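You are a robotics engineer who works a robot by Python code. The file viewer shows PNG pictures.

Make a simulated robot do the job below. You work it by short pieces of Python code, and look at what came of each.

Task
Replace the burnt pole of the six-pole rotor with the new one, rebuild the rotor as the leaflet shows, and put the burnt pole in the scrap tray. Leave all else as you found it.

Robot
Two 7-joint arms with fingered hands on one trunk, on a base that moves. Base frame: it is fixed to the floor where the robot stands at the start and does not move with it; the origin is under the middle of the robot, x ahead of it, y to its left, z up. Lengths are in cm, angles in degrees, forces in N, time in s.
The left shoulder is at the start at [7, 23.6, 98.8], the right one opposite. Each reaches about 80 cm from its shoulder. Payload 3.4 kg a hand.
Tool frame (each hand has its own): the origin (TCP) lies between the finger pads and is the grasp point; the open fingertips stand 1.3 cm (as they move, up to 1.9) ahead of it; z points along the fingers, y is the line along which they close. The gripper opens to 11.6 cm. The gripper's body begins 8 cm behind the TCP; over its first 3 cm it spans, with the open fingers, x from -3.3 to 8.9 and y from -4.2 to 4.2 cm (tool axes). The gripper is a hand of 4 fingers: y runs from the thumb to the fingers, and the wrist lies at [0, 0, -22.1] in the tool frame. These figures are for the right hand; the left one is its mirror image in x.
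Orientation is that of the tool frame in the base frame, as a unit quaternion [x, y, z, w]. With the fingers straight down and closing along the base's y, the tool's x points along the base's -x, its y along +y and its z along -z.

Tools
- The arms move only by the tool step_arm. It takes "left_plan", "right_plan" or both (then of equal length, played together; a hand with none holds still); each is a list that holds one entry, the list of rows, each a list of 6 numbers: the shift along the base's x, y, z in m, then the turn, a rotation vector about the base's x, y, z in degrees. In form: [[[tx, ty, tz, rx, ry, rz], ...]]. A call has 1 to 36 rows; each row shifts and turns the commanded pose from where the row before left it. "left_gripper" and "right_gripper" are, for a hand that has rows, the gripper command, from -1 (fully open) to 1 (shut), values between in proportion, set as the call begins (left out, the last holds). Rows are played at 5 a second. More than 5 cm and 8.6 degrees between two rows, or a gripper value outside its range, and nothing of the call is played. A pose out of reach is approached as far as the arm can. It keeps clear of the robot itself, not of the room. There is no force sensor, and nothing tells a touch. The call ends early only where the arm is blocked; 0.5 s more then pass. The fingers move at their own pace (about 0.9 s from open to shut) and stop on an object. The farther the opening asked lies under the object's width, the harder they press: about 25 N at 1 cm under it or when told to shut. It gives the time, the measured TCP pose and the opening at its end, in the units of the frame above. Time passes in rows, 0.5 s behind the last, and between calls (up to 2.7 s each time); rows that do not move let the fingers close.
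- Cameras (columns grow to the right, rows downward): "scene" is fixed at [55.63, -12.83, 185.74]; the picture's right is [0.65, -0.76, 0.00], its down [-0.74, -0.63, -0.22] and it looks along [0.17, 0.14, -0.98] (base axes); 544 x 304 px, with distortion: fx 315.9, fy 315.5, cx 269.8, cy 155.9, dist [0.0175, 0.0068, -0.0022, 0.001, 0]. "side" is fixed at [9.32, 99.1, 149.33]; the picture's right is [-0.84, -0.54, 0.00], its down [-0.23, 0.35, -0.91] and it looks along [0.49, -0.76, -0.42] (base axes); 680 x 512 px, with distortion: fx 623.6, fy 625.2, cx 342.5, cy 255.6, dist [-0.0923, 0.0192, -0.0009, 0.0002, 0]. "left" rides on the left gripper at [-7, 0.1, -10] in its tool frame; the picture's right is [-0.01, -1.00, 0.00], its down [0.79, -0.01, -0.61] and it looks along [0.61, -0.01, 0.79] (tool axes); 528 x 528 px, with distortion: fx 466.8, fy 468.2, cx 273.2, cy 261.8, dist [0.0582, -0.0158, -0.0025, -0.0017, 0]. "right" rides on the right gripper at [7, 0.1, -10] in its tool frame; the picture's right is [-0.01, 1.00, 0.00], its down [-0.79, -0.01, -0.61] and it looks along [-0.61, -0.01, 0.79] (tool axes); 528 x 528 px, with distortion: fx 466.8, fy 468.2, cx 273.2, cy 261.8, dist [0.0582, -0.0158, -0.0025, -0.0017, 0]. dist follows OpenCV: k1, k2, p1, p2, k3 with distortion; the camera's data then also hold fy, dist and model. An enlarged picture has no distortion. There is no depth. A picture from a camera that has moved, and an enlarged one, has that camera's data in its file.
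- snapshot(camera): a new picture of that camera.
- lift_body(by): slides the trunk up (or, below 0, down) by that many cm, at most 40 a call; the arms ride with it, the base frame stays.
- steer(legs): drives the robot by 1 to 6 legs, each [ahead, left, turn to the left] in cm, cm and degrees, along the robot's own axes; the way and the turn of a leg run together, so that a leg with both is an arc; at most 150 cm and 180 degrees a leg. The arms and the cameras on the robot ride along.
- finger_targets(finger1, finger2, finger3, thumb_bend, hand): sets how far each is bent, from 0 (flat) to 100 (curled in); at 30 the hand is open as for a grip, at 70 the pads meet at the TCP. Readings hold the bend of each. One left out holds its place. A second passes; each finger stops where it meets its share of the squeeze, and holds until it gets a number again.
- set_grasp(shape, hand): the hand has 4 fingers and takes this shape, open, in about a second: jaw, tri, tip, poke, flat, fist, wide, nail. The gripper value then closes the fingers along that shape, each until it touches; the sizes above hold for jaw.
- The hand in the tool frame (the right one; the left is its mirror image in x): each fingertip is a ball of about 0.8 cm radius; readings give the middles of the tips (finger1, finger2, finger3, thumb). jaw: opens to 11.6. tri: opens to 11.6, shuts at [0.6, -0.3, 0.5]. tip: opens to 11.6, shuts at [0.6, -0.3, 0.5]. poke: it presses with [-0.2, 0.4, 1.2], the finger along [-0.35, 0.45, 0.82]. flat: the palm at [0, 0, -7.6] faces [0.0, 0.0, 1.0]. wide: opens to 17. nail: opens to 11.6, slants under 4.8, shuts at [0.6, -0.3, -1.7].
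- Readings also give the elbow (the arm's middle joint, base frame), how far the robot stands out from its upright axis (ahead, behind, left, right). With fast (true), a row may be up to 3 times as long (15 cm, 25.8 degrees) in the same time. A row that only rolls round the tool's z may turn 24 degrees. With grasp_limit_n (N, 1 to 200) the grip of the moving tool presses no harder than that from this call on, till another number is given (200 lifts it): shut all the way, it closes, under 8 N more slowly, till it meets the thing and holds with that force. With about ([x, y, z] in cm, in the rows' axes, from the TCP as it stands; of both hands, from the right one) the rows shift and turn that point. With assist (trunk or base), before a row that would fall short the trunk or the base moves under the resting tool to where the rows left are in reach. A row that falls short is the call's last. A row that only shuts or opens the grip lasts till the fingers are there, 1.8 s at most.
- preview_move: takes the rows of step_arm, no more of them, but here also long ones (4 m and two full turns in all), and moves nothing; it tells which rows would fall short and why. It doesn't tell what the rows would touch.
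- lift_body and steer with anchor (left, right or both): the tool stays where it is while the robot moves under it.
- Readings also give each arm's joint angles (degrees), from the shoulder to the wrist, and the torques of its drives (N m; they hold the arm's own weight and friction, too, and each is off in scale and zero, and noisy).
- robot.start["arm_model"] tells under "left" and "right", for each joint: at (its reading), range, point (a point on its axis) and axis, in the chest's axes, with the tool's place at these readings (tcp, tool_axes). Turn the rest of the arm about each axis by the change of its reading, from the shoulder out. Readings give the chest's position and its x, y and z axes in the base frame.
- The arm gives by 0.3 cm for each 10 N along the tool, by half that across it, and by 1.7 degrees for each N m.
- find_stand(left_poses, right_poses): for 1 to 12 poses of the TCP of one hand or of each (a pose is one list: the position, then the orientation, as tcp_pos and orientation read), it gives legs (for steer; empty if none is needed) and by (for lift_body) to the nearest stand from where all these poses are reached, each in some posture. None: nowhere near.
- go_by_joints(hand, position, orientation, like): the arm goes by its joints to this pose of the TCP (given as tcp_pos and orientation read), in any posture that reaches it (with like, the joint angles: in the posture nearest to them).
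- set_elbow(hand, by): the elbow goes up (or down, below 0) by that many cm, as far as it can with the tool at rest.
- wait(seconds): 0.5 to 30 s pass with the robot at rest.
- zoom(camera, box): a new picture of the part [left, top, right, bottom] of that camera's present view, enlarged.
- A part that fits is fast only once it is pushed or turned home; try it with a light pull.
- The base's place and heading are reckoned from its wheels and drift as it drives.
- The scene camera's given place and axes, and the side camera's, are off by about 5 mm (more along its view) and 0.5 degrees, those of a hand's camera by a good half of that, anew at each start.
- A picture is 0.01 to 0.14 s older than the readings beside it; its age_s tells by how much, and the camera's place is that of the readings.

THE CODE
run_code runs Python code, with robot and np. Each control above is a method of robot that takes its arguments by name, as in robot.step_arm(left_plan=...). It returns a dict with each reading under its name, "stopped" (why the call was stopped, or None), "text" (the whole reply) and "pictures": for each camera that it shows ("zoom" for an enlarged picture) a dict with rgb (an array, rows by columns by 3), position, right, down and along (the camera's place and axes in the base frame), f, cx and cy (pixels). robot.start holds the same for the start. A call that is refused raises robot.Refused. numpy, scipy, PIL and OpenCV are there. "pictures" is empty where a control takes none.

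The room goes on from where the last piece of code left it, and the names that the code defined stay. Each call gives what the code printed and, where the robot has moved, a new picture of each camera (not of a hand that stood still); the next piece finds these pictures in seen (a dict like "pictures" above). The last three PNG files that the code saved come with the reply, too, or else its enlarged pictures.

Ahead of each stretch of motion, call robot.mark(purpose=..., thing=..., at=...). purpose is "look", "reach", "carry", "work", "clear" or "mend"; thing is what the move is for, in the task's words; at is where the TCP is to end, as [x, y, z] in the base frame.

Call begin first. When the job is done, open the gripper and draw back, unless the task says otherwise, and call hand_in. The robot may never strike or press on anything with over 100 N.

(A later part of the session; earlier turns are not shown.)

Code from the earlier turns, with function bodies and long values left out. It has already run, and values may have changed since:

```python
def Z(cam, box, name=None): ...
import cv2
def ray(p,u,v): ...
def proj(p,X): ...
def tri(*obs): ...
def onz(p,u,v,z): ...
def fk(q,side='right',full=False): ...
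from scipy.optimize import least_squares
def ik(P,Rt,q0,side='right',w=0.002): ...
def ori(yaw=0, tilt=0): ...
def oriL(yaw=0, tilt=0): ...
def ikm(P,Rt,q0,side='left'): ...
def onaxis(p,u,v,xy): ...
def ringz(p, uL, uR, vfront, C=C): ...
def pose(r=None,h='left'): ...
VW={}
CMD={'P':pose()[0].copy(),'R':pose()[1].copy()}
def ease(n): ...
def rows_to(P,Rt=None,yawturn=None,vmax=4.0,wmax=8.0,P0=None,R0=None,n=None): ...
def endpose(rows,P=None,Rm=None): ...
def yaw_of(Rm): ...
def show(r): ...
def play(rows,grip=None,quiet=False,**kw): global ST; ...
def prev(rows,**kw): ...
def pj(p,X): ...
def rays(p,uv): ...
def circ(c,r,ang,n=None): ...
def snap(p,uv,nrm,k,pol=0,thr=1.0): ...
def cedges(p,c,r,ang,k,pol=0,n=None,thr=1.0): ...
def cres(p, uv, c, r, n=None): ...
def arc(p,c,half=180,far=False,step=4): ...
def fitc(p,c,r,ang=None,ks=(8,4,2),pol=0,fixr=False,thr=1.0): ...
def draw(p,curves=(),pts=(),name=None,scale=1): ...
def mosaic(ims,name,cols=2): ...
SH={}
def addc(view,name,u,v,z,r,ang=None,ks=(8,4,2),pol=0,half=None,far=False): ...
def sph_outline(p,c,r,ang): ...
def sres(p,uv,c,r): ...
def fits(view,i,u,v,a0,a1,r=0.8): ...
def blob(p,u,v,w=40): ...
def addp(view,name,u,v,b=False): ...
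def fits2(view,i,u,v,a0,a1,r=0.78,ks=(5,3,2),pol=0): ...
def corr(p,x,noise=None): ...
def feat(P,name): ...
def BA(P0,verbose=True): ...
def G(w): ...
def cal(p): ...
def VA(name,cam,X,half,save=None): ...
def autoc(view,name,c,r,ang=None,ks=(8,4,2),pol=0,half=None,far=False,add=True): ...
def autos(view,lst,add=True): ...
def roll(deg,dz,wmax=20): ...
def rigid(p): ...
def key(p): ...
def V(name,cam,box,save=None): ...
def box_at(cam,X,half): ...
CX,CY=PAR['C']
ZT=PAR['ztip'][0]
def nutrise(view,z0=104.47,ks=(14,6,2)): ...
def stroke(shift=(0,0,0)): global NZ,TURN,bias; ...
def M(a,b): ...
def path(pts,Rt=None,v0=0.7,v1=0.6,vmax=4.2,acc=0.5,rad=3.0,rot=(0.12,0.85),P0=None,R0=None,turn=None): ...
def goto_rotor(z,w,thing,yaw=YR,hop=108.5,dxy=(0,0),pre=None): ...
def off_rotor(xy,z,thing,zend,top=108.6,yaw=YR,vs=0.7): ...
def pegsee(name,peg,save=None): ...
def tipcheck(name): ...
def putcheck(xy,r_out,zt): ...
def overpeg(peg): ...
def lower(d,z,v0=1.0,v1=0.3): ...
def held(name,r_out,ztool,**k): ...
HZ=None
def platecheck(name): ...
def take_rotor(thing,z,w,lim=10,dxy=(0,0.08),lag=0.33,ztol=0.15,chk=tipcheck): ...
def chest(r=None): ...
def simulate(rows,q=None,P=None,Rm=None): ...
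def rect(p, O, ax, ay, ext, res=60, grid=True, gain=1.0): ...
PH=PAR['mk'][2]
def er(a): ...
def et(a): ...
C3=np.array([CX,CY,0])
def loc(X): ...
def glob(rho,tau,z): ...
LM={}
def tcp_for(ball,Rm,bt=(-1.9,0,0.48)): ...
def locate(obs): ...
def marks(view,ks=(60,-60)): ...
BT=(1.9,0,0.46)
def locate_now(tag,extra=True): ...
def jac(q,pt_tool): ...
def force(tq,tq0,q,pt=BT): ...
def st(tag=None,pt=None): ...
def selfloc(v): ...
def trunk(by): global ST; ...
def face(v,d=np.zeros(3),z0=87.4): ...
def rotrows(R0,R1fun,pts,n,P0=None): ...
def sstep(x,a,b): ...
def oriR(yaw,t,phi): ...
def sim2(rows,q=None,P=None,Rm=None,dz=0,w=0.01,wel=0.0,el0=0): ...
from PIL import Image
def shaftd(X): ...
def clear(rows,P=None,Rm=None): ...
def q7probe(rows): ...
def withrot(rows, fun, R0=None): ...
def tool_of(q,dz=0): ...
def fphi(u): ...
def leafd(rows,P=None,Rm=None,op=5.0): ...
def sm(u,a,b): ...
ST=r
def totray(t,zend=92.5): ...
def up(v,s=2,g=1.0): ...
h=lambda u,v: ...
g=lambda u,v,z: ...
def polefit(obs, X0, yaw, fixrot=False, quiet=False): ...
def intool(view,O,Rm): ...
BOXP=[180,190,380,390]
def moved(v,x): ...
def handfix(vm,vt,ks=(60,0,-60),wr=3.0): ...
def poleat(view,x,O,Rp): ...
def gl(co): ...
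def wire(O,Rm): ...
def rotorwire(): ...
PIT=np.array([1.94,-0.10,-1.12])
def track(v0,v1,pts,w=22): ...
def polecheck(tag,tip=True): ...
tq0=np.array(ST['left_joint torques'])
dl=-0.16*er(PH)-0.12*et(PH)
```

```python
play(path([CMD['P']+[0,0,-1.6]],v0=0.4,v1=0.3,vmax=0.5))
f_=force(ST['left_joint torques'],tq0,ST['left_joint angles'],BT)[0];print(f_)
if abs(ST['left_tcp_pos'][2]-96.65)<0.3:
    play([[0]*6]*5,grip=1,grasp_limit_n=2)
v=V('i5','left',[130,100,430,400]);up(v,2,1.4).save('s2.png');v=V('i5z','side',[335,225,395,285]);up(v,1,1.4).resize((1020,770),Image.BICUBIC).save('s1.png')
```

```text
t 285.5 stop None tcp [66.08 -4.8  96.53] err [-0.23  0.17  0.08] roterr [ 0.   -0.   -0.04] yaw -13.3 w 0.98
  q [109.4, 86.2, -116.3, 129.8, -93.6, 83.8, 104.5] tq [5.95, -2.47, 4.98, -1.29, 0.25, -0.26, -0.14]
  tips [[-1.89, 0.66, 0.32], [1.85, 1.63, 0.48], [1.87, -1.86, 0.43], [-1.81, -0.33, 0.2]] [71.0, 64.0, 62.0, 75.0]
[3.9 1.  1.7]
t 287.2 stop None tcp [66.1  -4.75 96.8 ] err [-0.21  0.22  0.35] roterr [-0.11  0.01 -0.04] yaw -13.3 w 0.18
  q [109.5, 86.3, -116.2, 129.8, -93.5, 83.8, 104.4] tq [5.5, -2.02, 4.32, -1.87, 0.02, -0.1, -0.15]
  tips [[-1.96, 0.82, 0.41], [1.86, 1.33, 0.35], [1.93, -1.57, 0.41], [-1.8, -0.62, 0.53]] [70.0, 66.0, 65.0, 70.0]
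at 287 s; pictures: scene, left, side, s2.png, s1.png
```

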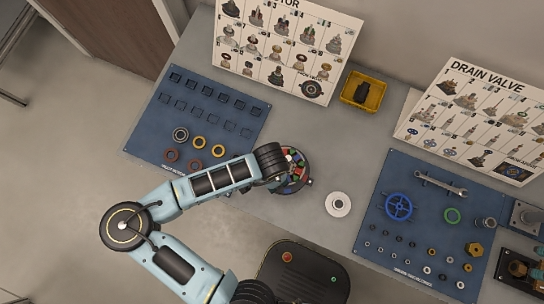

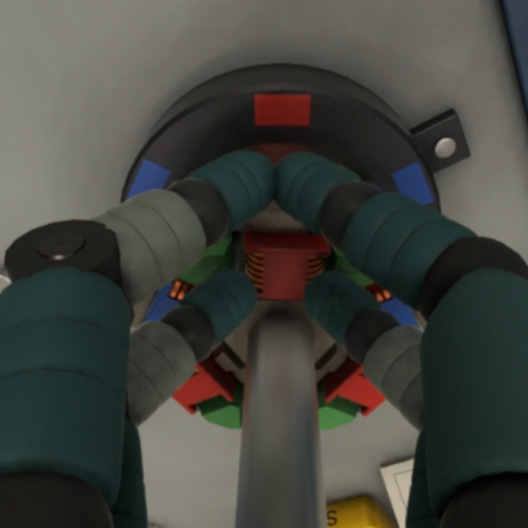

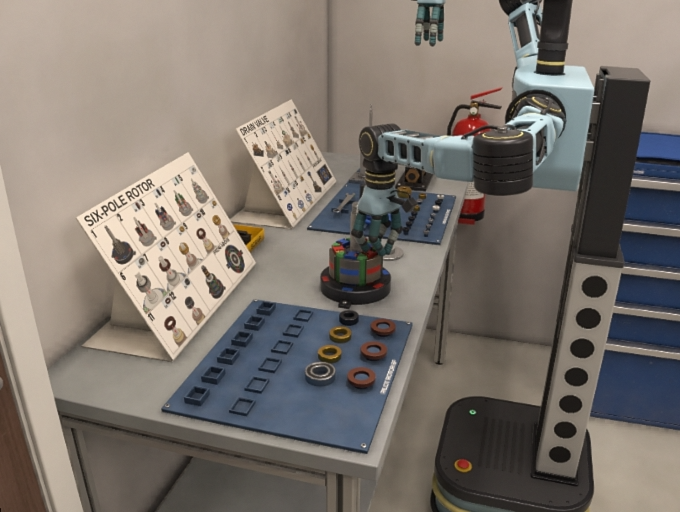

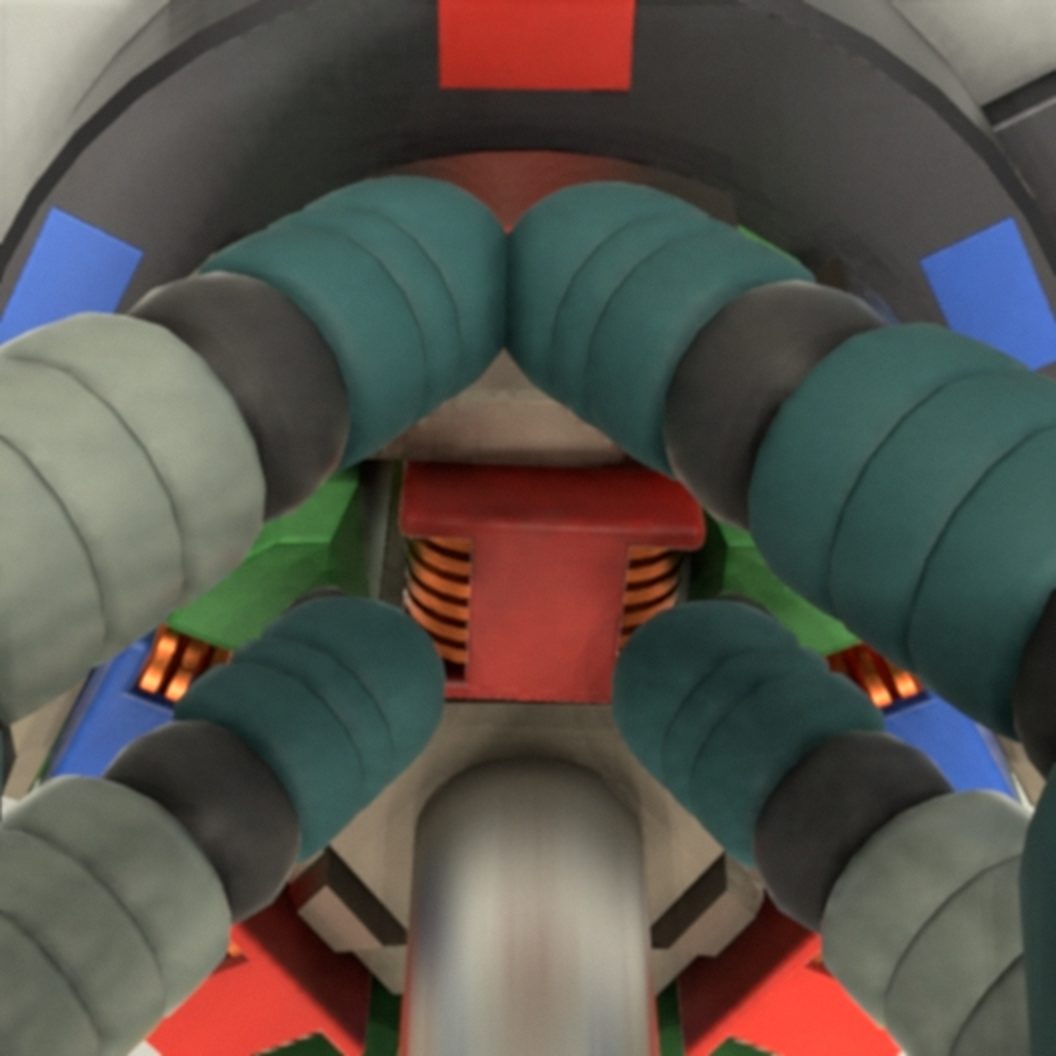

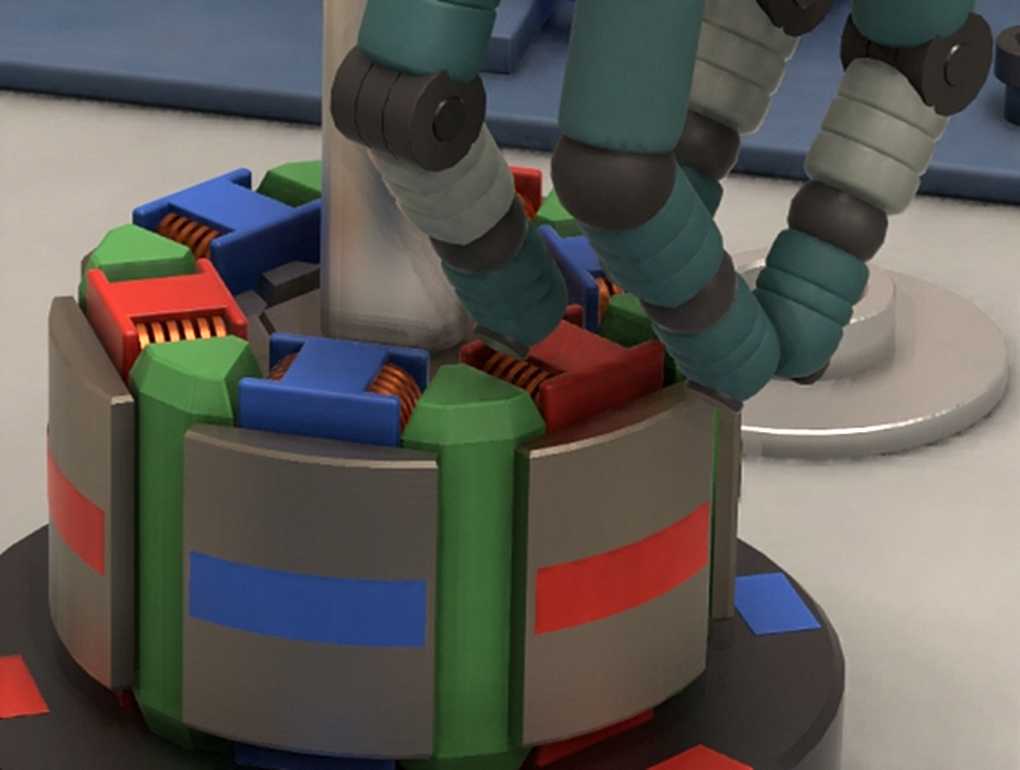

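```python
s=cal(VW['i5z']);q15=lambda u,v:((u+.5)/1.5-.5,(v+.5)/1.5-.5)
def zon(s,uv,k,rho,tau):
    B=C3+er(PH+k)*rho+et(PH+k)*tau;o_,d_=ray(s,*uv);t_=((B-o_)[:2]@d_[:2])/(d_[:2]@d_[:2]);X=o_+d_*t_
    return round(float(X[2]),2),round(float(np.cross(np.r_[d_[:2],0]/np.linalg.norm(d_[:2]),X-B)[2]),2)
print('new  ',[zon(s,q15(*uv),0,5.52,t_) for uv,t_ in[((537,570),-1.96),((535,634),-1.96),((708,501),1.96),((708,564),1.96)]])
print('blue ',[zon(s,q15(*uv),-60,5.52,t_) for uv,t_ in[((190,551),-1.96),((189,615),-1.96),((426,582),1.96),((425,646),1.96)]])
print('red  ',[zon(s,q15(*uv),-120,5.52,t_) for uv,t_ in[((104,512),1.96),((104,574),1.96)]])
x=None
V('i5m','left',[100,20,460,380]);x=handfix('i5m',None,ks=(0,))
p=moved('i5',x);print([loc(onz(p,*h(*uv),95.1)) for uv in[(401,525),(703,540),(472,700),(610,703),(472,540),(628,546)]]);print({k:loc(v) for k,v in LM.items()})
print([k for k,v in VW.items() if v['cam']=='side'])
```

```text
new   [(92.01, 0.19), (90.85, 0.2), (91.97, 0.07), (90.81, 0.03)]
blue  [(92.06, 0.0), (90.9, 0.02), (92.04, -0.05), (90.88, -0.05)]
red   [(92.03, -0.06), (90.9, -0.05)]
fix [-0.    0.02 -0.    0.    0.   -0.  ] res [ 0. -0.]
[array([ 5.01,  1.19, 95.1 ]), array([ 4.88, -1.45, 95.1 ]), array([ 2.98,  0.58, 95.1 ]), array([ 2.96, -0.72, 95.1 ]), array([ 4.85,  0.57, 95.1 ]), array([ 4.81, -0.8 , 95.1 ])]
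{'a': array([ 5.48,  2.06, 94.27]), 'b': array([ 5.49, -2.13, 94.26]), 'c': array([ 5.12,  2.01, 94.32]), 'd': array([ 5.12, -2.09, 94.32]), 'wa': array([ 5.01,  2.12, 94.44]), 'wb': array([ 5.03, -2.17, 94.45]), 'ba': array([ 4.84,  0.64, 95.12]), 'bb': array([ 4.84, -0.71, 95.11]), 'ia': array([ 2.98,  0.66, 95.11]), 'ib': array([ 2.97, -0.74, 95.11])}
['S0h', 'S1h', 'S1peg', 'si_rot', 'si_top', 'si_mat', 'si_pole', 'S2', 'SN0', 'SN1', 'SN2', 'SN', 'Sn', 'Stop', 'S', 'Snut', 'Sp', 'si_now', 'b1', 'si_drop', 'si_p', 'p3s', 't1s', 't2s', 'n_si', 'n2s', 'n4s', 'n6s', 'i1s', 'i1z', 'i2z', 'i3z', 'i4z', 'i5z']
at 287 s; pictures: 500_zoom.png
```

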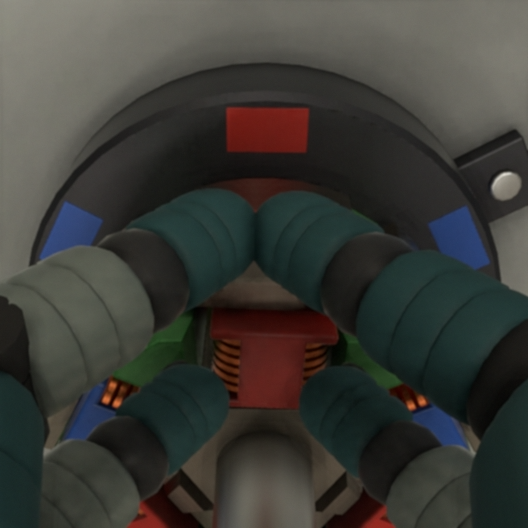

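```python
robot.mark(purpose='work',thing='new pole',at=[float(x) for x in CMD['P']+[0,0,-0.2]])
tq0=np.array(ST['left_joint torques'])
play([[0]*6,[0]*6,[0,0,-0.003,0,0,0],[0,0,-0.003,0,0,0],[0,0,-0.0015,0,0,0]],grip=1,grasp_limit_n=12)
print('force',force(ST['left_joint torques'],tq0,ST['left_joint angles'],BT)[0])
v=V('i6z','side',[335,225,395,285]);up(v,1,1.4).resize((1020,770),Image.BICUBIC).save('s1.png')
pts=[q15(537,570),q15(535,634),q15(600,600),q15(426,582)]
print((track('i5z','i6z',pts)-pts).round(2))
v=VA('pl_c','scene',[74.8,-25.65,86],16,'s2.png');p=cal(v)
f=fitc(p,[74.8,-25.65,85.5],4.084,ks=(14,6,3),pol=-1);print(f['c'],f['r'],f['n'],f['rms'])
```

```text
t 288.8 stop None tcp [66.1  -4.78 96.29] err [-0.21  0.19  0.59] roterr [-0.07 -0.57  0.07] yaw -13.2 w 0.01
  q [108.7, 86.2, -116.5, 129.6, -94.3, 82.7, 104.4] tq [3.4, -2.42, 1.69, -1.66, 0.05, -0.42, -0.19]
  tips [[-1.79, 0.6, 0.57], [1.9, 0.4, 0.46], [1.88, -0.65, 0.38], [-1.84, -0.36, 0.51]] [71.0, 72.0, 71.0, 70.0]
force [-2.3  1.1 -9.2]
[[-0.21  0.18]
 [-0.15 -0.07]
 [-2.4   1.09]
 [-0.07  0.01]]
[ 74.8441866  -25.58888394  85.5       ] 4.040516226231107 89 0.27650717446907014
at 289 s; pictures: scene, left, side, s1.png, s2.png
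```

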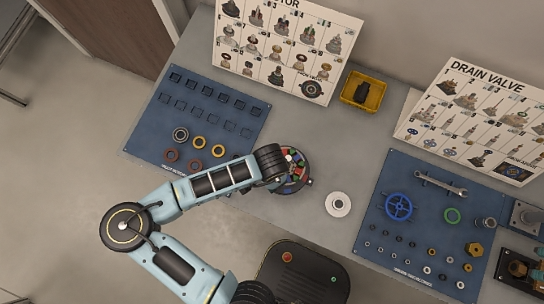

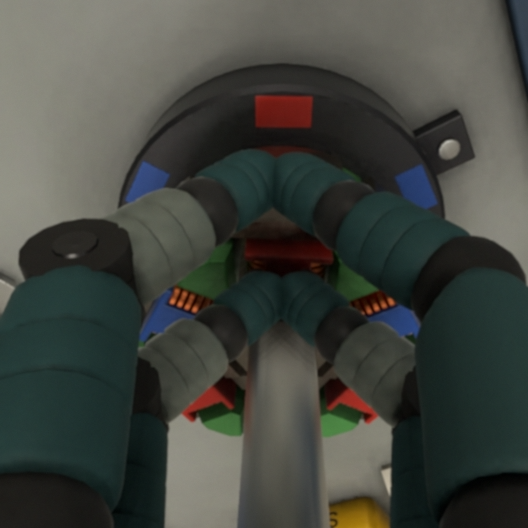

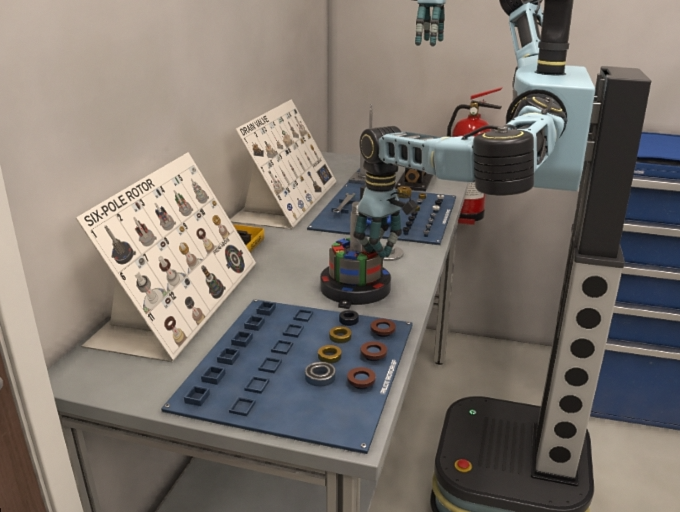

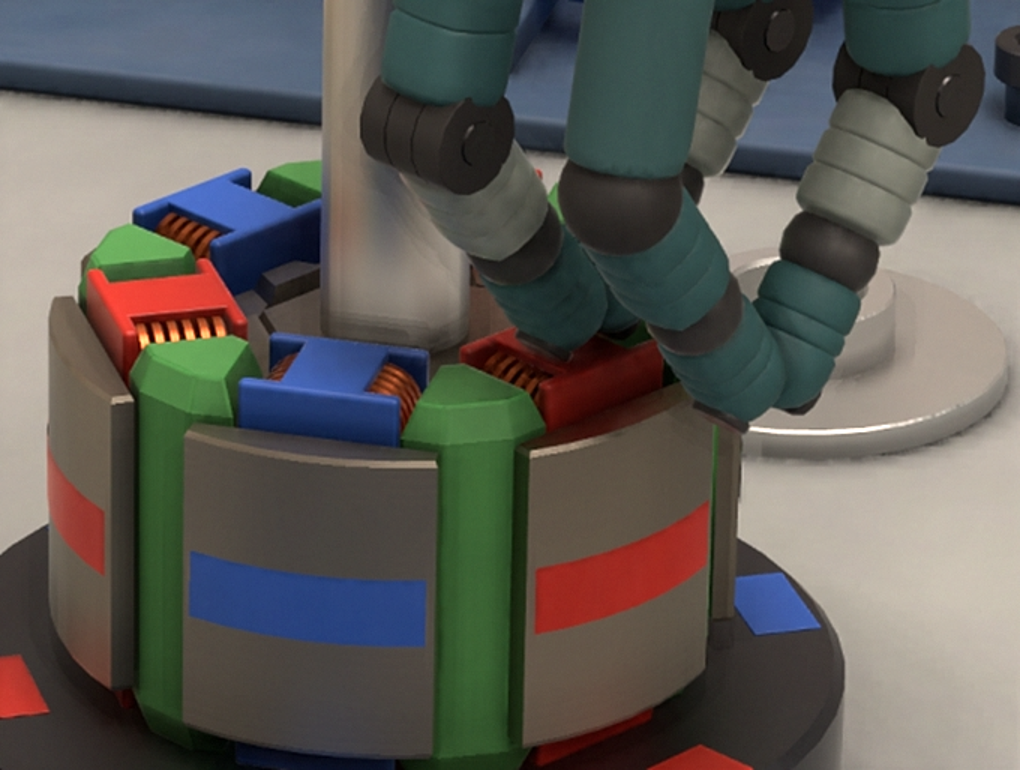

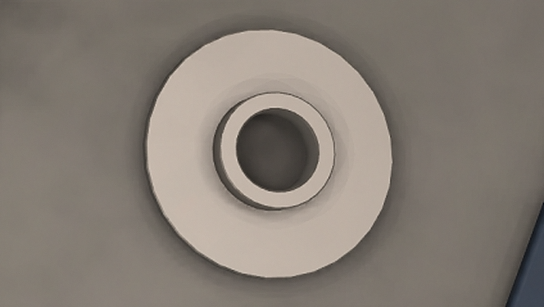

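```python
def fingd(rows,op=6.3):
    P=CMD['P'].copy();Rm=CMD['R'].copy();o=[]
    for w in rows:
        P,Rm=endpose([w],P,Rm)
        f=[P+Rm@np.array([x,sg*y,z]) for x in(-1.9,1.9) for sg in(1,-1) for y,z in((3.6,.5),(op,-4),(4,-8))]
        o.append(shaftd(f).min())
    return np.array(o)
P=CMD['P'];PL=np.array([74.84,-25.66,87.12])
rows=path([P+[-0.4,0.1,3.2],[63.3,-12,100],[71.5,-24.5,96],[PL[0],PL[1]+0.05,92],[PL[0],PL[1]+0.05,PL[2]-0.2+0.0]],Rt=oriL(-10,0),v0=0.9,v1=0.5,vmax=3.5,acc=0.45,rad=[2,4,4,2.5,2])
print(len(rows),fingd(rows).round(1),clear(rows).min(0).round(1));o=sim2(rows);print(o[-1],min(k[4] for k in o))
r=prev(rows)
if 'every row' in r['text'] and fingd(rows).min()>3.2 and min(k[4] for k in o)>10:
    robot.mark(purpose='reach',thing='end plate',at=[float(x) for x in PL])
    play(rows[:3]+[],quiet=True) if False else None
    play(rows,grip=G(4.2))
    print(ST['left_elbow'])
    v=VA('pl1','left',[PL[0],PL[1],85.5],190);p=cal(v);P_,R_=p['tool'];c0=np.array([PL[0],PL[1],85.55])
    f=fitc(p,c0,4.084,ang=arc(p,c0,95,False,2),ks=(10,4,2),fixr=True,pol=-1);s_=least_squares(lambda x:cres(p,f['uv'],x,4.084),f['c'])
    print('plate',f['c'].round(2),f['n'],round(f['rms'],2),'by size',s_.x.round(2),'in tool',(R_.T@(s_.x-P_)).round(2),(R_.T@(f['c']-P_)).round(2))
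    draw(p,pts=[f['uv']],name='s1.png');VA('ro2','scene',[CX,CY,95],20,'s2.png');v=V('ro2s','side',[315,195,405,305],'s3.png')
```

```text
14 [ 5.3  5.1  4.8  4.8  4.8  5.8  8.1 10.4 12.2 13.  13.2 13.2 13.2 13.2] [14.3  6.   4.5]
(array([ 74.8, -25.6,  86.9]), array([  91.,   34., -116.,  113.,  -99.,   67.,  145.]), 0.0, array([ 60.,  -2., 121.]), np.float64(13.7)) 13.7
every row is in reach
left fingertips at the last pose, as now bent (base frame): [[72.7, -25.7, 86.5], [76.5, -26.1, 86.7], [76.7, -25.0, 86.7], [73.0, -24.7, 86.6]]
t 292.9 stop None tcp [ 74.7  -25.5   87.17] err [-0.14  0.11  0.25] roterr [-0.01 -0.11 -0.1 ] yaw -10.1 w 4.11
  q [94.9, 33.4, -118.8, 114.4, -97.6, 64.5, 146.0] tq [10.53, 0.24, 4.23, -1.58, 0.08, -0.17, -0.22]
  tips [[-1.95, 2.92, 0.46], [1.95, 2.84, 0.51], [1.92, -2.88, 0.52], [-1.82, -2.9, 0.53]] [55.0, 56.0, 55.0, 56.0]
[60.42, -1.59, 122.69]
plate [ 74.87 -25.62  85.55] 53 0.44 by size [ 74.86 -25.62  85.59] in tool [0.12 0.13 1.62] [0.13 0.13 1.66]
at 293 s; pictures: scene, left, side, s1.png, s2.png, s3.png
```

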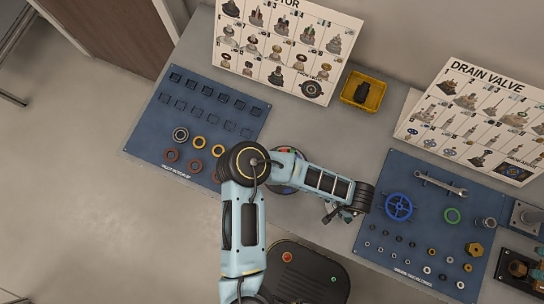

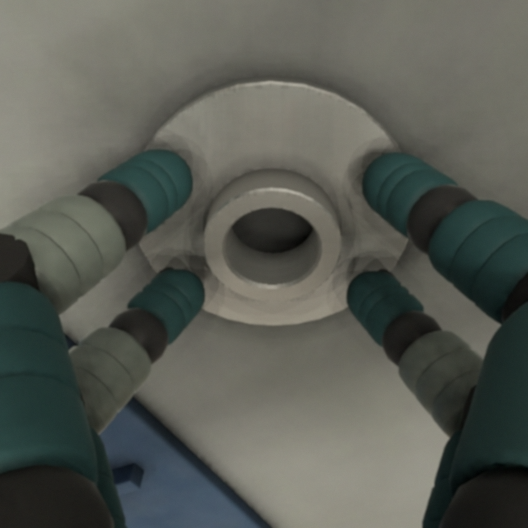

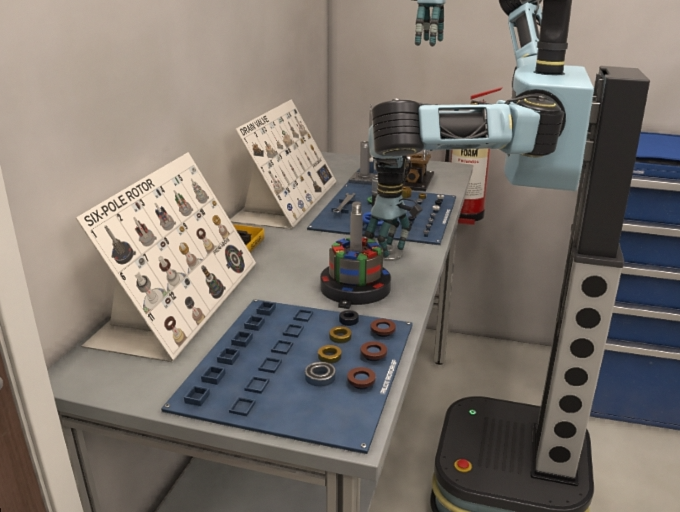

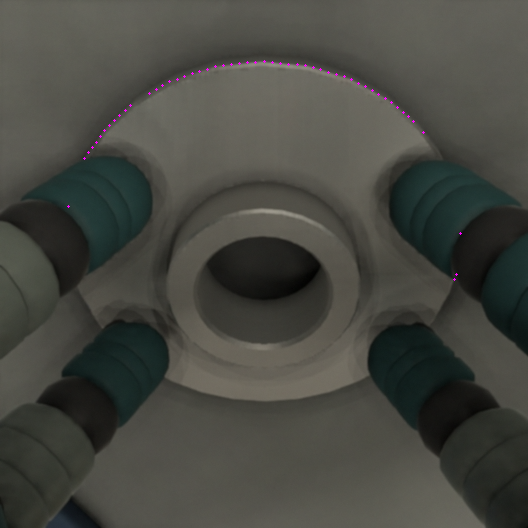

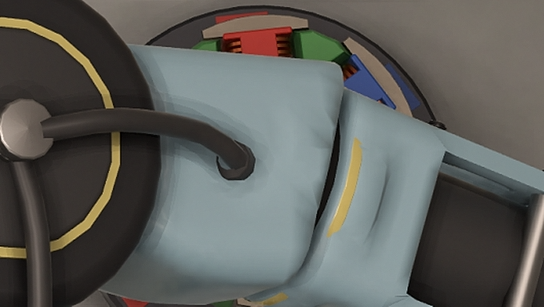

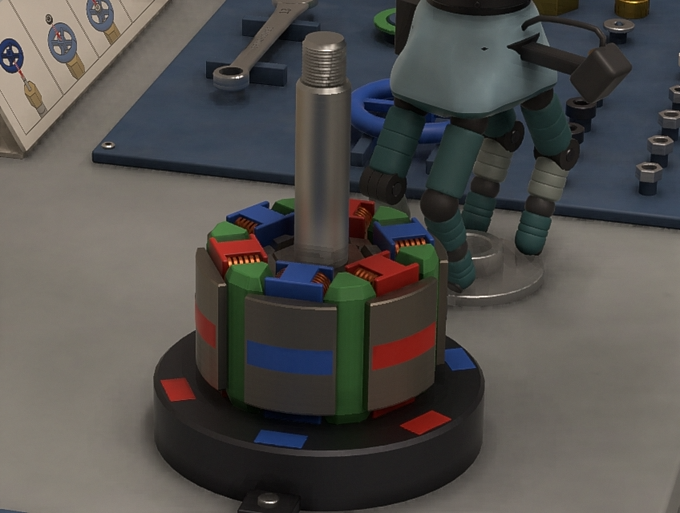

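```python
print(HZ)
play([[0]*6],grip=1,grasp_limit_n=14)
def platein(name):
    P_,R_=pose();c0=P_+R_@[0,0,1.62];v=VA(name,'left',c0,190);p=cal(v);P_,R_=p['tool'];c0=P_+R_@[0,0,1.62]
    best=None
    for pol in(-1,1):
        try:
            f=fitc(p,c0,4.084,ang=arc(p,c0,52,False,2),ks=(10,4,2),fixr=True,pol=pol)
            if best is None or f['n']>best['n']: best=f
        except Exception as e: pass
    c1=P_+R_@[0,0,0.34];g_=fitc(p,c1,1.34,ks=(10,4,2))
    print('plate in tool',(R_.T@(best['c']-P_)).round(2),best['n'],round(best['rms'],2),'bore',(R_.T@(g_['c']-P_)).round(2),round(g_['r'],2),g_['n'],round(g_['rms'],2))
    SH[name]=[best['uv'],g_['uv']];return R_.T@(best['c']-P_),R_.T@(g_['c']-P_)
t1,t2=platein('pl2')
P=CMD['P'];robot.mark(purpose='carry',thing='end plate',at=[CX,CY,97.2])
rows=path([[P[0],P[1],104],[73.8,-18,109.8],[CX+0.1,CY,109.8],[CX+0.1,CY,107.4]],v0=0.6,v1=0.45,vmax=3.6,acc=0.45,rad=[5,4,2,2])
Pq,Rq=CMD['P'].copy(),CMD['R'].copy();dm=[]
for w in rows: Pq,Rq=endpose([w],Pq,Rq);dm.append((round(float(np.hypot(Pq[0]-CX,Pq[1]-CY)),1),round(float(Pq[2]-2.05),1)))
print(dm)
if np.abs(t1[:2]).max()<0.35 and all((d>11 or z>97) and (d>7 or z>105.2) for d,z in dm):
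    play(rows)
    t1,t2=platein('pl3');draw(VW['pl3'],pts=SH['pl3'],name='s1.png');V('pl3m','left',[64,0,464,400],'s2.png');VA('pl3s','side',[CX,CY,105],40,'s3.png')
```

```text
None
t 294.8 stop None tcp [ 74.79 -25.53  87.15] err [-0.05  0.08  0.23] roterr [-0.01 -0.11 -0.1 ] yaw -10.1 w 1.59
  q [94.9, 33.4, -118.9, 114.5, -97.8, 64.4, 146.1] tq [10.44, 0.45, 4.08, -1.72, 0.16, -0.15, -0.12]
  tips [[-1.92, 1.35, 0.38], [1.93, 1.68, 0.44], [1.96, -1.61, 0.42], [-1.94, -1.13, 0.27]] [67.0, 64.0, 64.0, 66.0]
plate in tool [0.19 0.07 1.62] 44 0.64 bore [0.15 0.06 0.34] 1.28 87 0.34
[(19.8, 85.6), (19.8, 86.8), (19.8, 88.6), (19.8, 91.5), (19.8, 95.0), (19.7, 98.6), (18.6, 101.9), (16.3, 104.6), (13.3, 106.6), (10.0, 107.6), (6.4, 107.8), (3.2, 107.8), (1.1, 107.6), (0.2, 106.7), (0.1, 105.9), (0.1, 105.4)]
t 298.9 stop None tcp [ 71.9   -5.66 107.46] err [-0.31  0.35  0.06] roterr [-0.01 -0.11  0.02] yaw -10.0 w 1.59
  q [113.7, 72.5, -102.7, 117.3, -79.3, 95.4, 108.8] tq [7.96, -3.2, 4.91, -3.24, 0.07, -0.12, -0.18]
  tips [[-1.86, 1.17, 0.26], [1.93, 1.68, 0.44], [1.96, -1.61, 0.42], [-1.96, -0.99, 0.25]] [67.0, 64.0, 64.0, 66.0]
plate in tool [0.07 0.04 1.62] 36 0.54 bore [0.05 0.05 0.34] 1.39 41 0.5
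at 299 s; pictures: scene, left, side, s1.png, s2.png, s3.png
```

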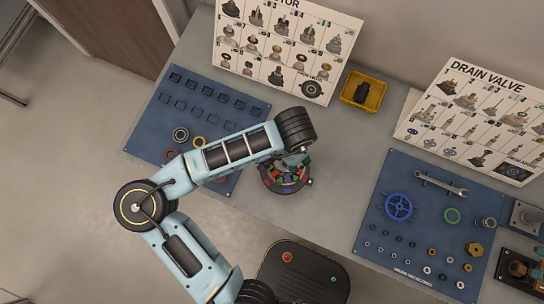

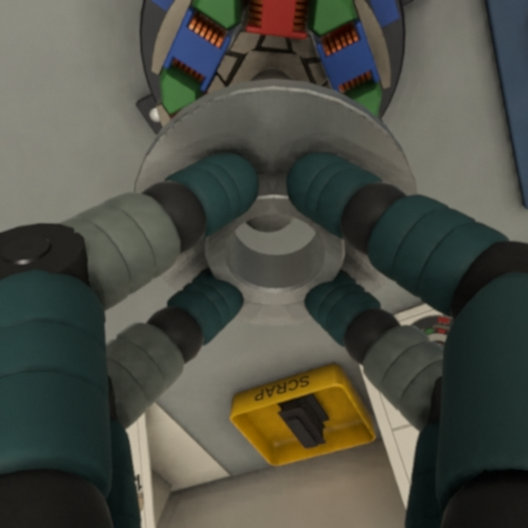

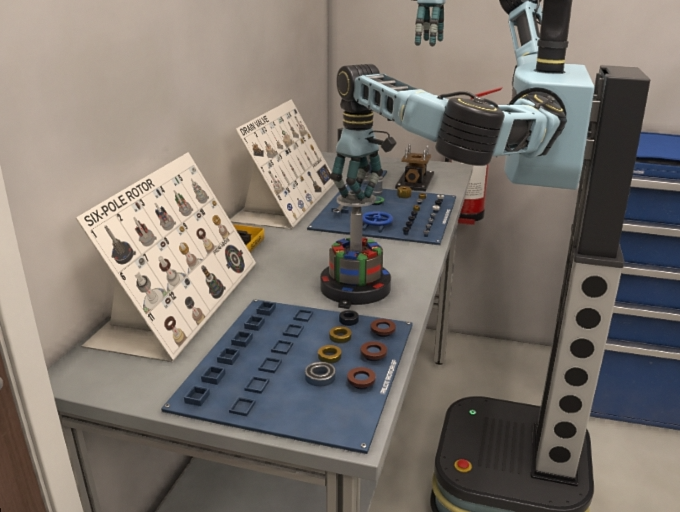

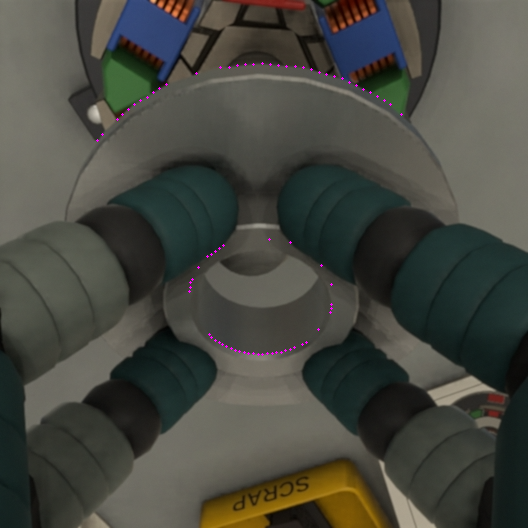

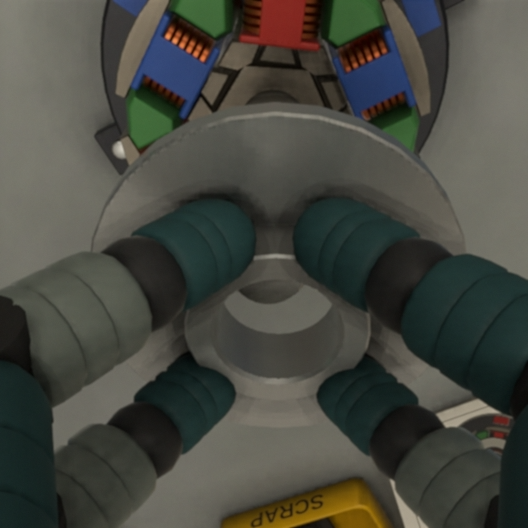

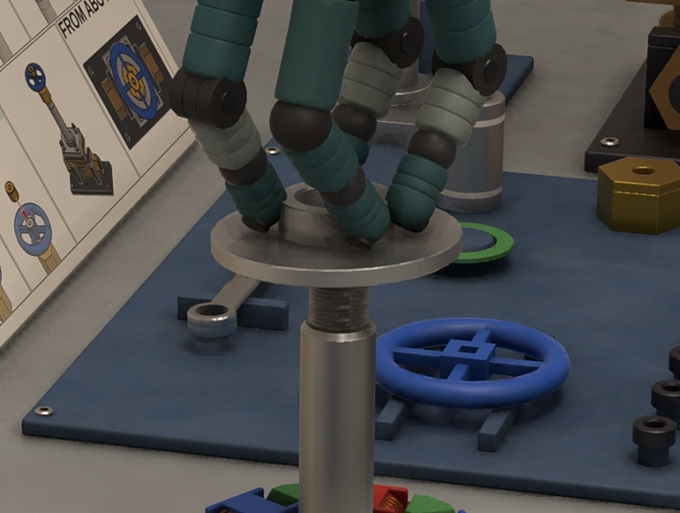

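```python
v=V('pl4','left',[150,60,410,320]);up(v,2,1.5).save('s1.png')
v=V('pl4s','side',[331,186,381,226]);up(v,1,1.4).resize((1020,770),Image.BICUBIC).save('s2.png')
v=V('pl4c','scene',[270,130,320,162]);up(v,1,1.2).resize((1056,596),Image.BICUBIC).save('s3.png')
print(VW['pl4']['tool'][0])
```

```text
[ 71.94547741  -5.69580916 107.45215919]
at 299 s; pictures: s1.png, s2.png, s3.png
```

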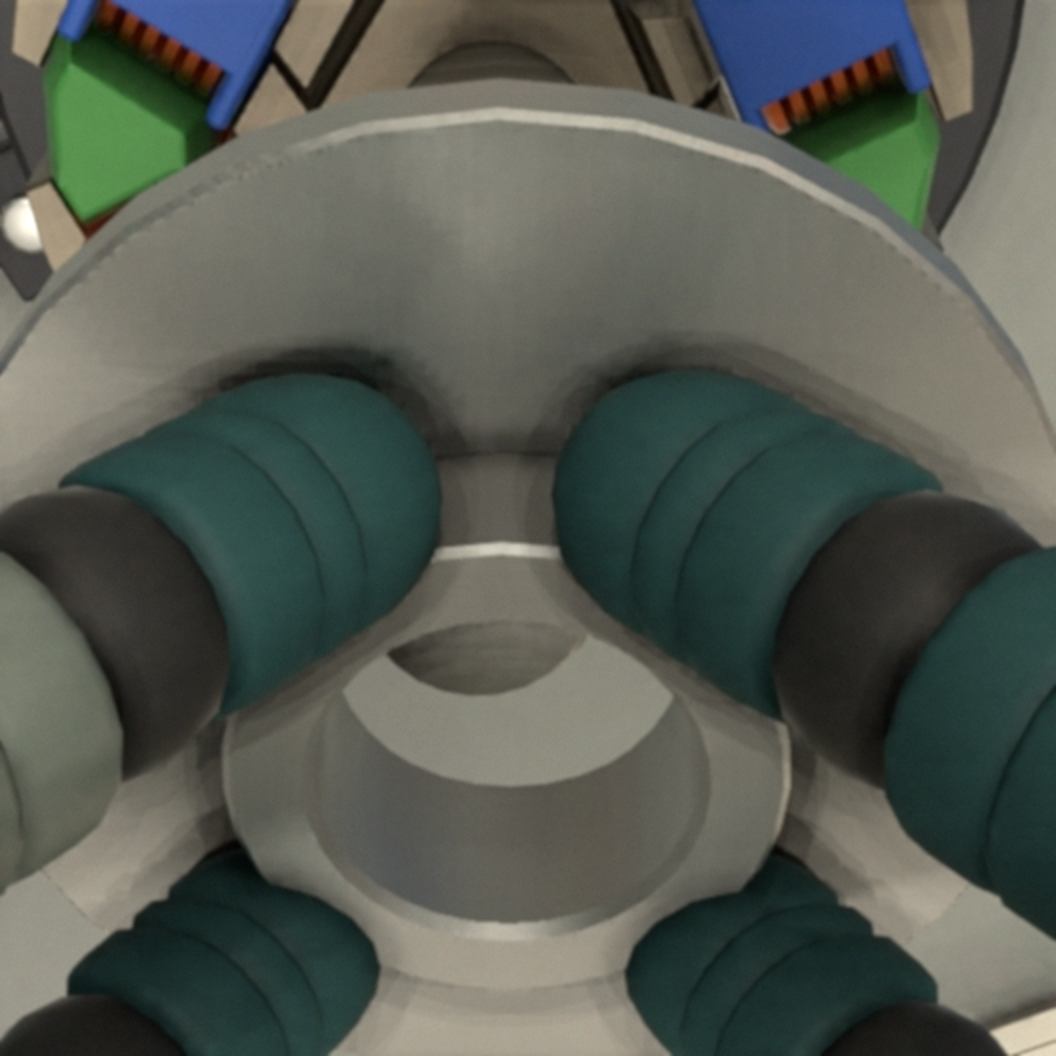

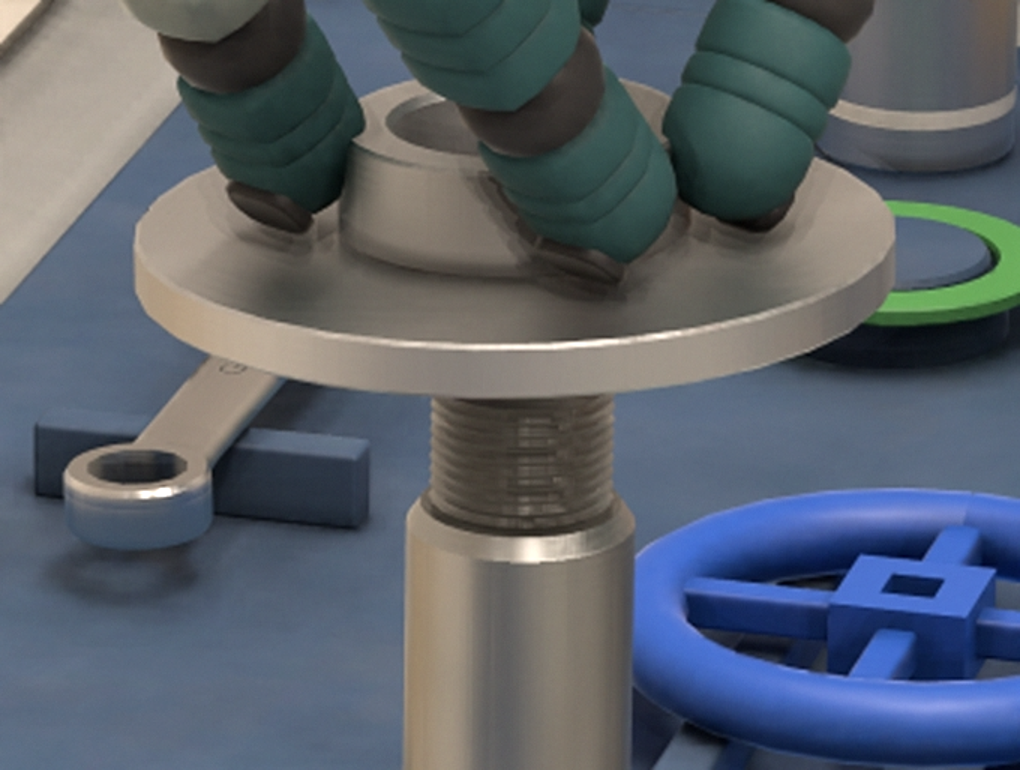

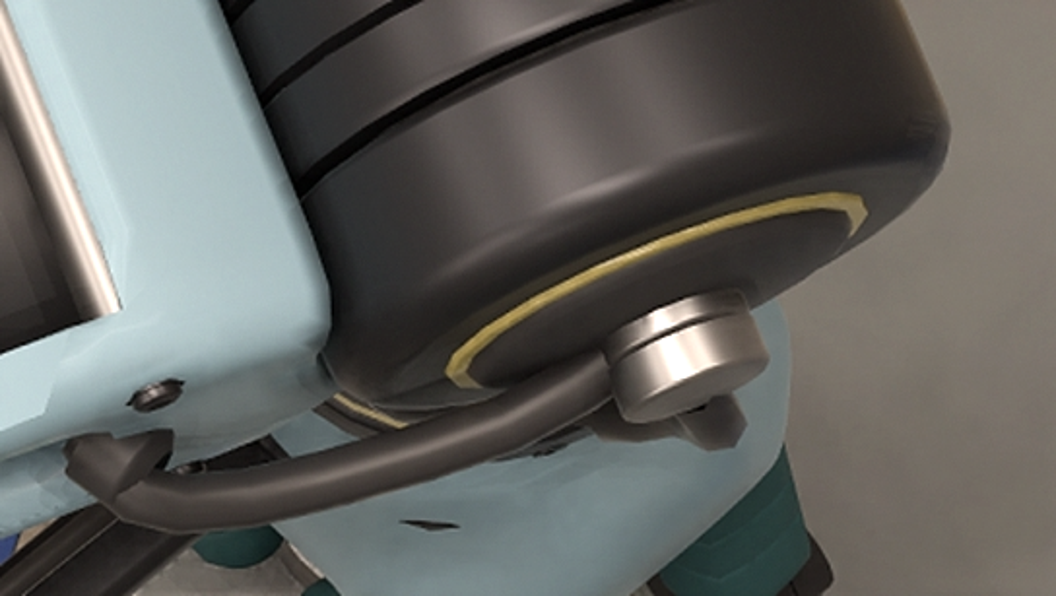

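```python
p=cal(VW['pl4']);s=cal(VW['pl4s']);P_,R_=p['tool']
H_=lambda L:np.array([h(*u) for u in L]);S_=lambda L:np.array([q15(*u) for u in L])
obs=[(s,S_([(137,250),(200,302),(300,333),(400,346),(500,349),(600,343),(700,331),(800,304),(860,275),(892,238),(160,197),(213,165),(850,175),(880,200)]),4.07,0,1),
(s,S_([(150,312),(230,360),(330,388),(430,396),(530,397),(630,392),(730,374),(820,345),(880,300)]),4.10,-0.45,1),
(p,H_([(500,114),(400,122),(620,122),(760,162),(860,212),(940,270),(280,155),(160,205)]),4.07,0,0),
(p,H_([(500,80),(400,87),(620,88),(720,110),(280,120)]),4.10,-0.45,0),
(p,H_([(343,690),(400,755),(510,787),(620,755),(672,697)]),1.28,-0.42,0),
(p,H_([(500,922),(400,895),(620,892)]),1.28,1.2,0),
(p,H_([(500,549),(225,760),(788,770),(500,988)]),1.86,1.28,0)]
def fun(x):
    n=np.array([x[3],x[4],1.]);n/=np.linalg.norm(n);o=[]
    for pp,uv,r_,dz,side in obs: o.append(cres(pp,uv,x[:3]+n*dz+side*x[5:8],r_,n))
    return np.r_[np.concatenate(o),x[5:8]*15]
sol=least_squares(fun,np.r_[P_+[0,0,-1.62],0,0,0,0,0],loss='soft_l1');x=sol.x;n=np.array([x[3],x[4],1.]);n/=np.linalg.norm(n)
print('plate top centre',x[:3].round(2),'tilt x,y deg',np.degrees(x[3:5]).round(1),'side off',x[5:].round(2),np.round(sol.fun,1))
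print('in tool',(R_.T@(x[:3]-P_)).round(2),'bore bottom',(x[:3]-0.45*n).round(2),'normal in tool',(R_.T@n).round(3))
uv=H_([(388,655),(430,685),(480,694),(540,680),(582,640)])
for r_,z in((0.865,ZT),(1.0,ZT-0.14)):
    s2=least_squares(lambda c:cres(p,uv,[c[0],c[1],z],r_),[CX,CY]);print(r_,s2.x.round(2),s2.fun.round(1))
s2=least_squares(lambda c:cres(p,H_([(415,82),(450,52),(500,41),(550,57),(572,80)]),[c[0],c[1],94.27],1.2),[CX,CY]);print('shaft foot',s2.x.round(2),s2.fun.round(1))
print('side shaft',pj(s,[CX,CY,102.6])*1.5,'seen',(521,520))
```

```text
plate top centre [ 72.11  -5.77 105.91] tilt x,y deg [ 1.9 -0.3] side off [ 0.01 -0.01  0.01] [ 0.4  1.1  0.5  1.1  1.8  3.   2.   2.1  1.2 -0.2  0.9 -0.2  0.1  0.6
  0.9 -1.8 -4.6 -2.9 -2.5 -3.7 -2.7 -2.2  1.3  1.6  1.4  1.   1.2  0.4
 -1.3  2.3 -1.5  0.  -0.9 -0.7 -2.2 -0.3 -1.2 -1.2 -1.7 -2.2 -2.1  1.
  1.3  1.4 -1.  -1.6 -0.7  1.   0.2 -0.2  0.1]
in tool [0.17 0.05 1.54] bore bottom [ 72.09  -5.77 105.46] normal in tool [ 0.036 -0.001 -0.999]
0.865 [72.11 -6.  ] [-0.4 -0.1  0.5  0.1 -0.4]
1.0 [72.03 -6.01] [ 1.9 -0.6 -1.1 -0.9  1.8]
shaft foot [72.02 -5.96] [ 0.2  0.1 -0.1 -0.5  0.6]
side shaft [[519.62257373 514.06747127]] seen (521, 520)
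at 299 s; pictures: none, as the robot has not moved
```

```python
robot.mark(purpose='carry',thing='end plate',at=[71.95,-5.93,97.2])
play(path([[72.15,-6.15,106.9],[72.15,-6.15,105.2]],v0=0.35,v1=0.5,vmax=0.6,rad=0.1))
tq0=np.array(ST['left_joint torques'])
V('x','left',[150,60,410,320]);P_=VW['x']['tool'][0];e=np.array([71.93,-5.92])-P_[:2];print('at',P_.round(2),'need',e.round(2))
if np.abs(e).max()<0.3 and abs(P_[2]-105.35)<0.3:
    c=CMD['P'][:2]+e*0.9
    play(path([[*c,104.4],[*c,101.5]],v0=0.4,v1=0.8,vmax=0.8,acc=0.3,rad=0.2))
    print('force',force(ST['left_joint torques'],tq0,ST['left_joint angles'],(0,0,1.6))[0])
v=V('pl5','left',[150,60,410,320]);up(v,2,1.5).save('s1.png')
v=V('pl5s','side',[321,200,391,270]);up(v,1,1.4).save('s2.png')
```

```text
t 300.3 stop None tcp [ 72.09  -5.84 105.38] err [-0.06  0.31  0.18] roterr [-0.12 -0.1  -0.1 ] yaw -10.1 w 1.59
  q [113.2, 72.5, -106.4, 118.3, -81.3, 91.8, 109.2] tq [7.83, -3.05, 4.97, -3.65, 0.02, -0.23, -0.18]
  tips [[-1.86, 1.17, 0.26], [1.93, 1.68, 0.44], [1.96, -1.61, 0.42], [-1.96, -1.03, 0.19]] [67.0, 64.0, 64.0, 66.0]
at [ 72.15  -5.89 105.38] need [-0.22 -0.03]
t 301.9 stop None tcp [ 71.87  -5.83 101.78] err [-0.08  0.35  0.28] roterr [-0.   0.  -0.1] yaw -10.1 w 1.59
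  q [109.0, 73.1, -108.3, 119.3, -85.4, 87.2, 109.4] tq [8.01, -1.91, 4.86, -2.47, -0.02, -0.22, -0.11]
  tips [[-1.86, 1.17, 0.26], [1.93, 1.68, 0.44], [1.96, -1.61, 0.42], [-1.96, -1.03, 0.19]] [68.0, 64.0, 64.0, 66.0]
force [3.1 0.8 2.2]
at 302 s; pictures: scene, left, side, s1.png, s2.png
```

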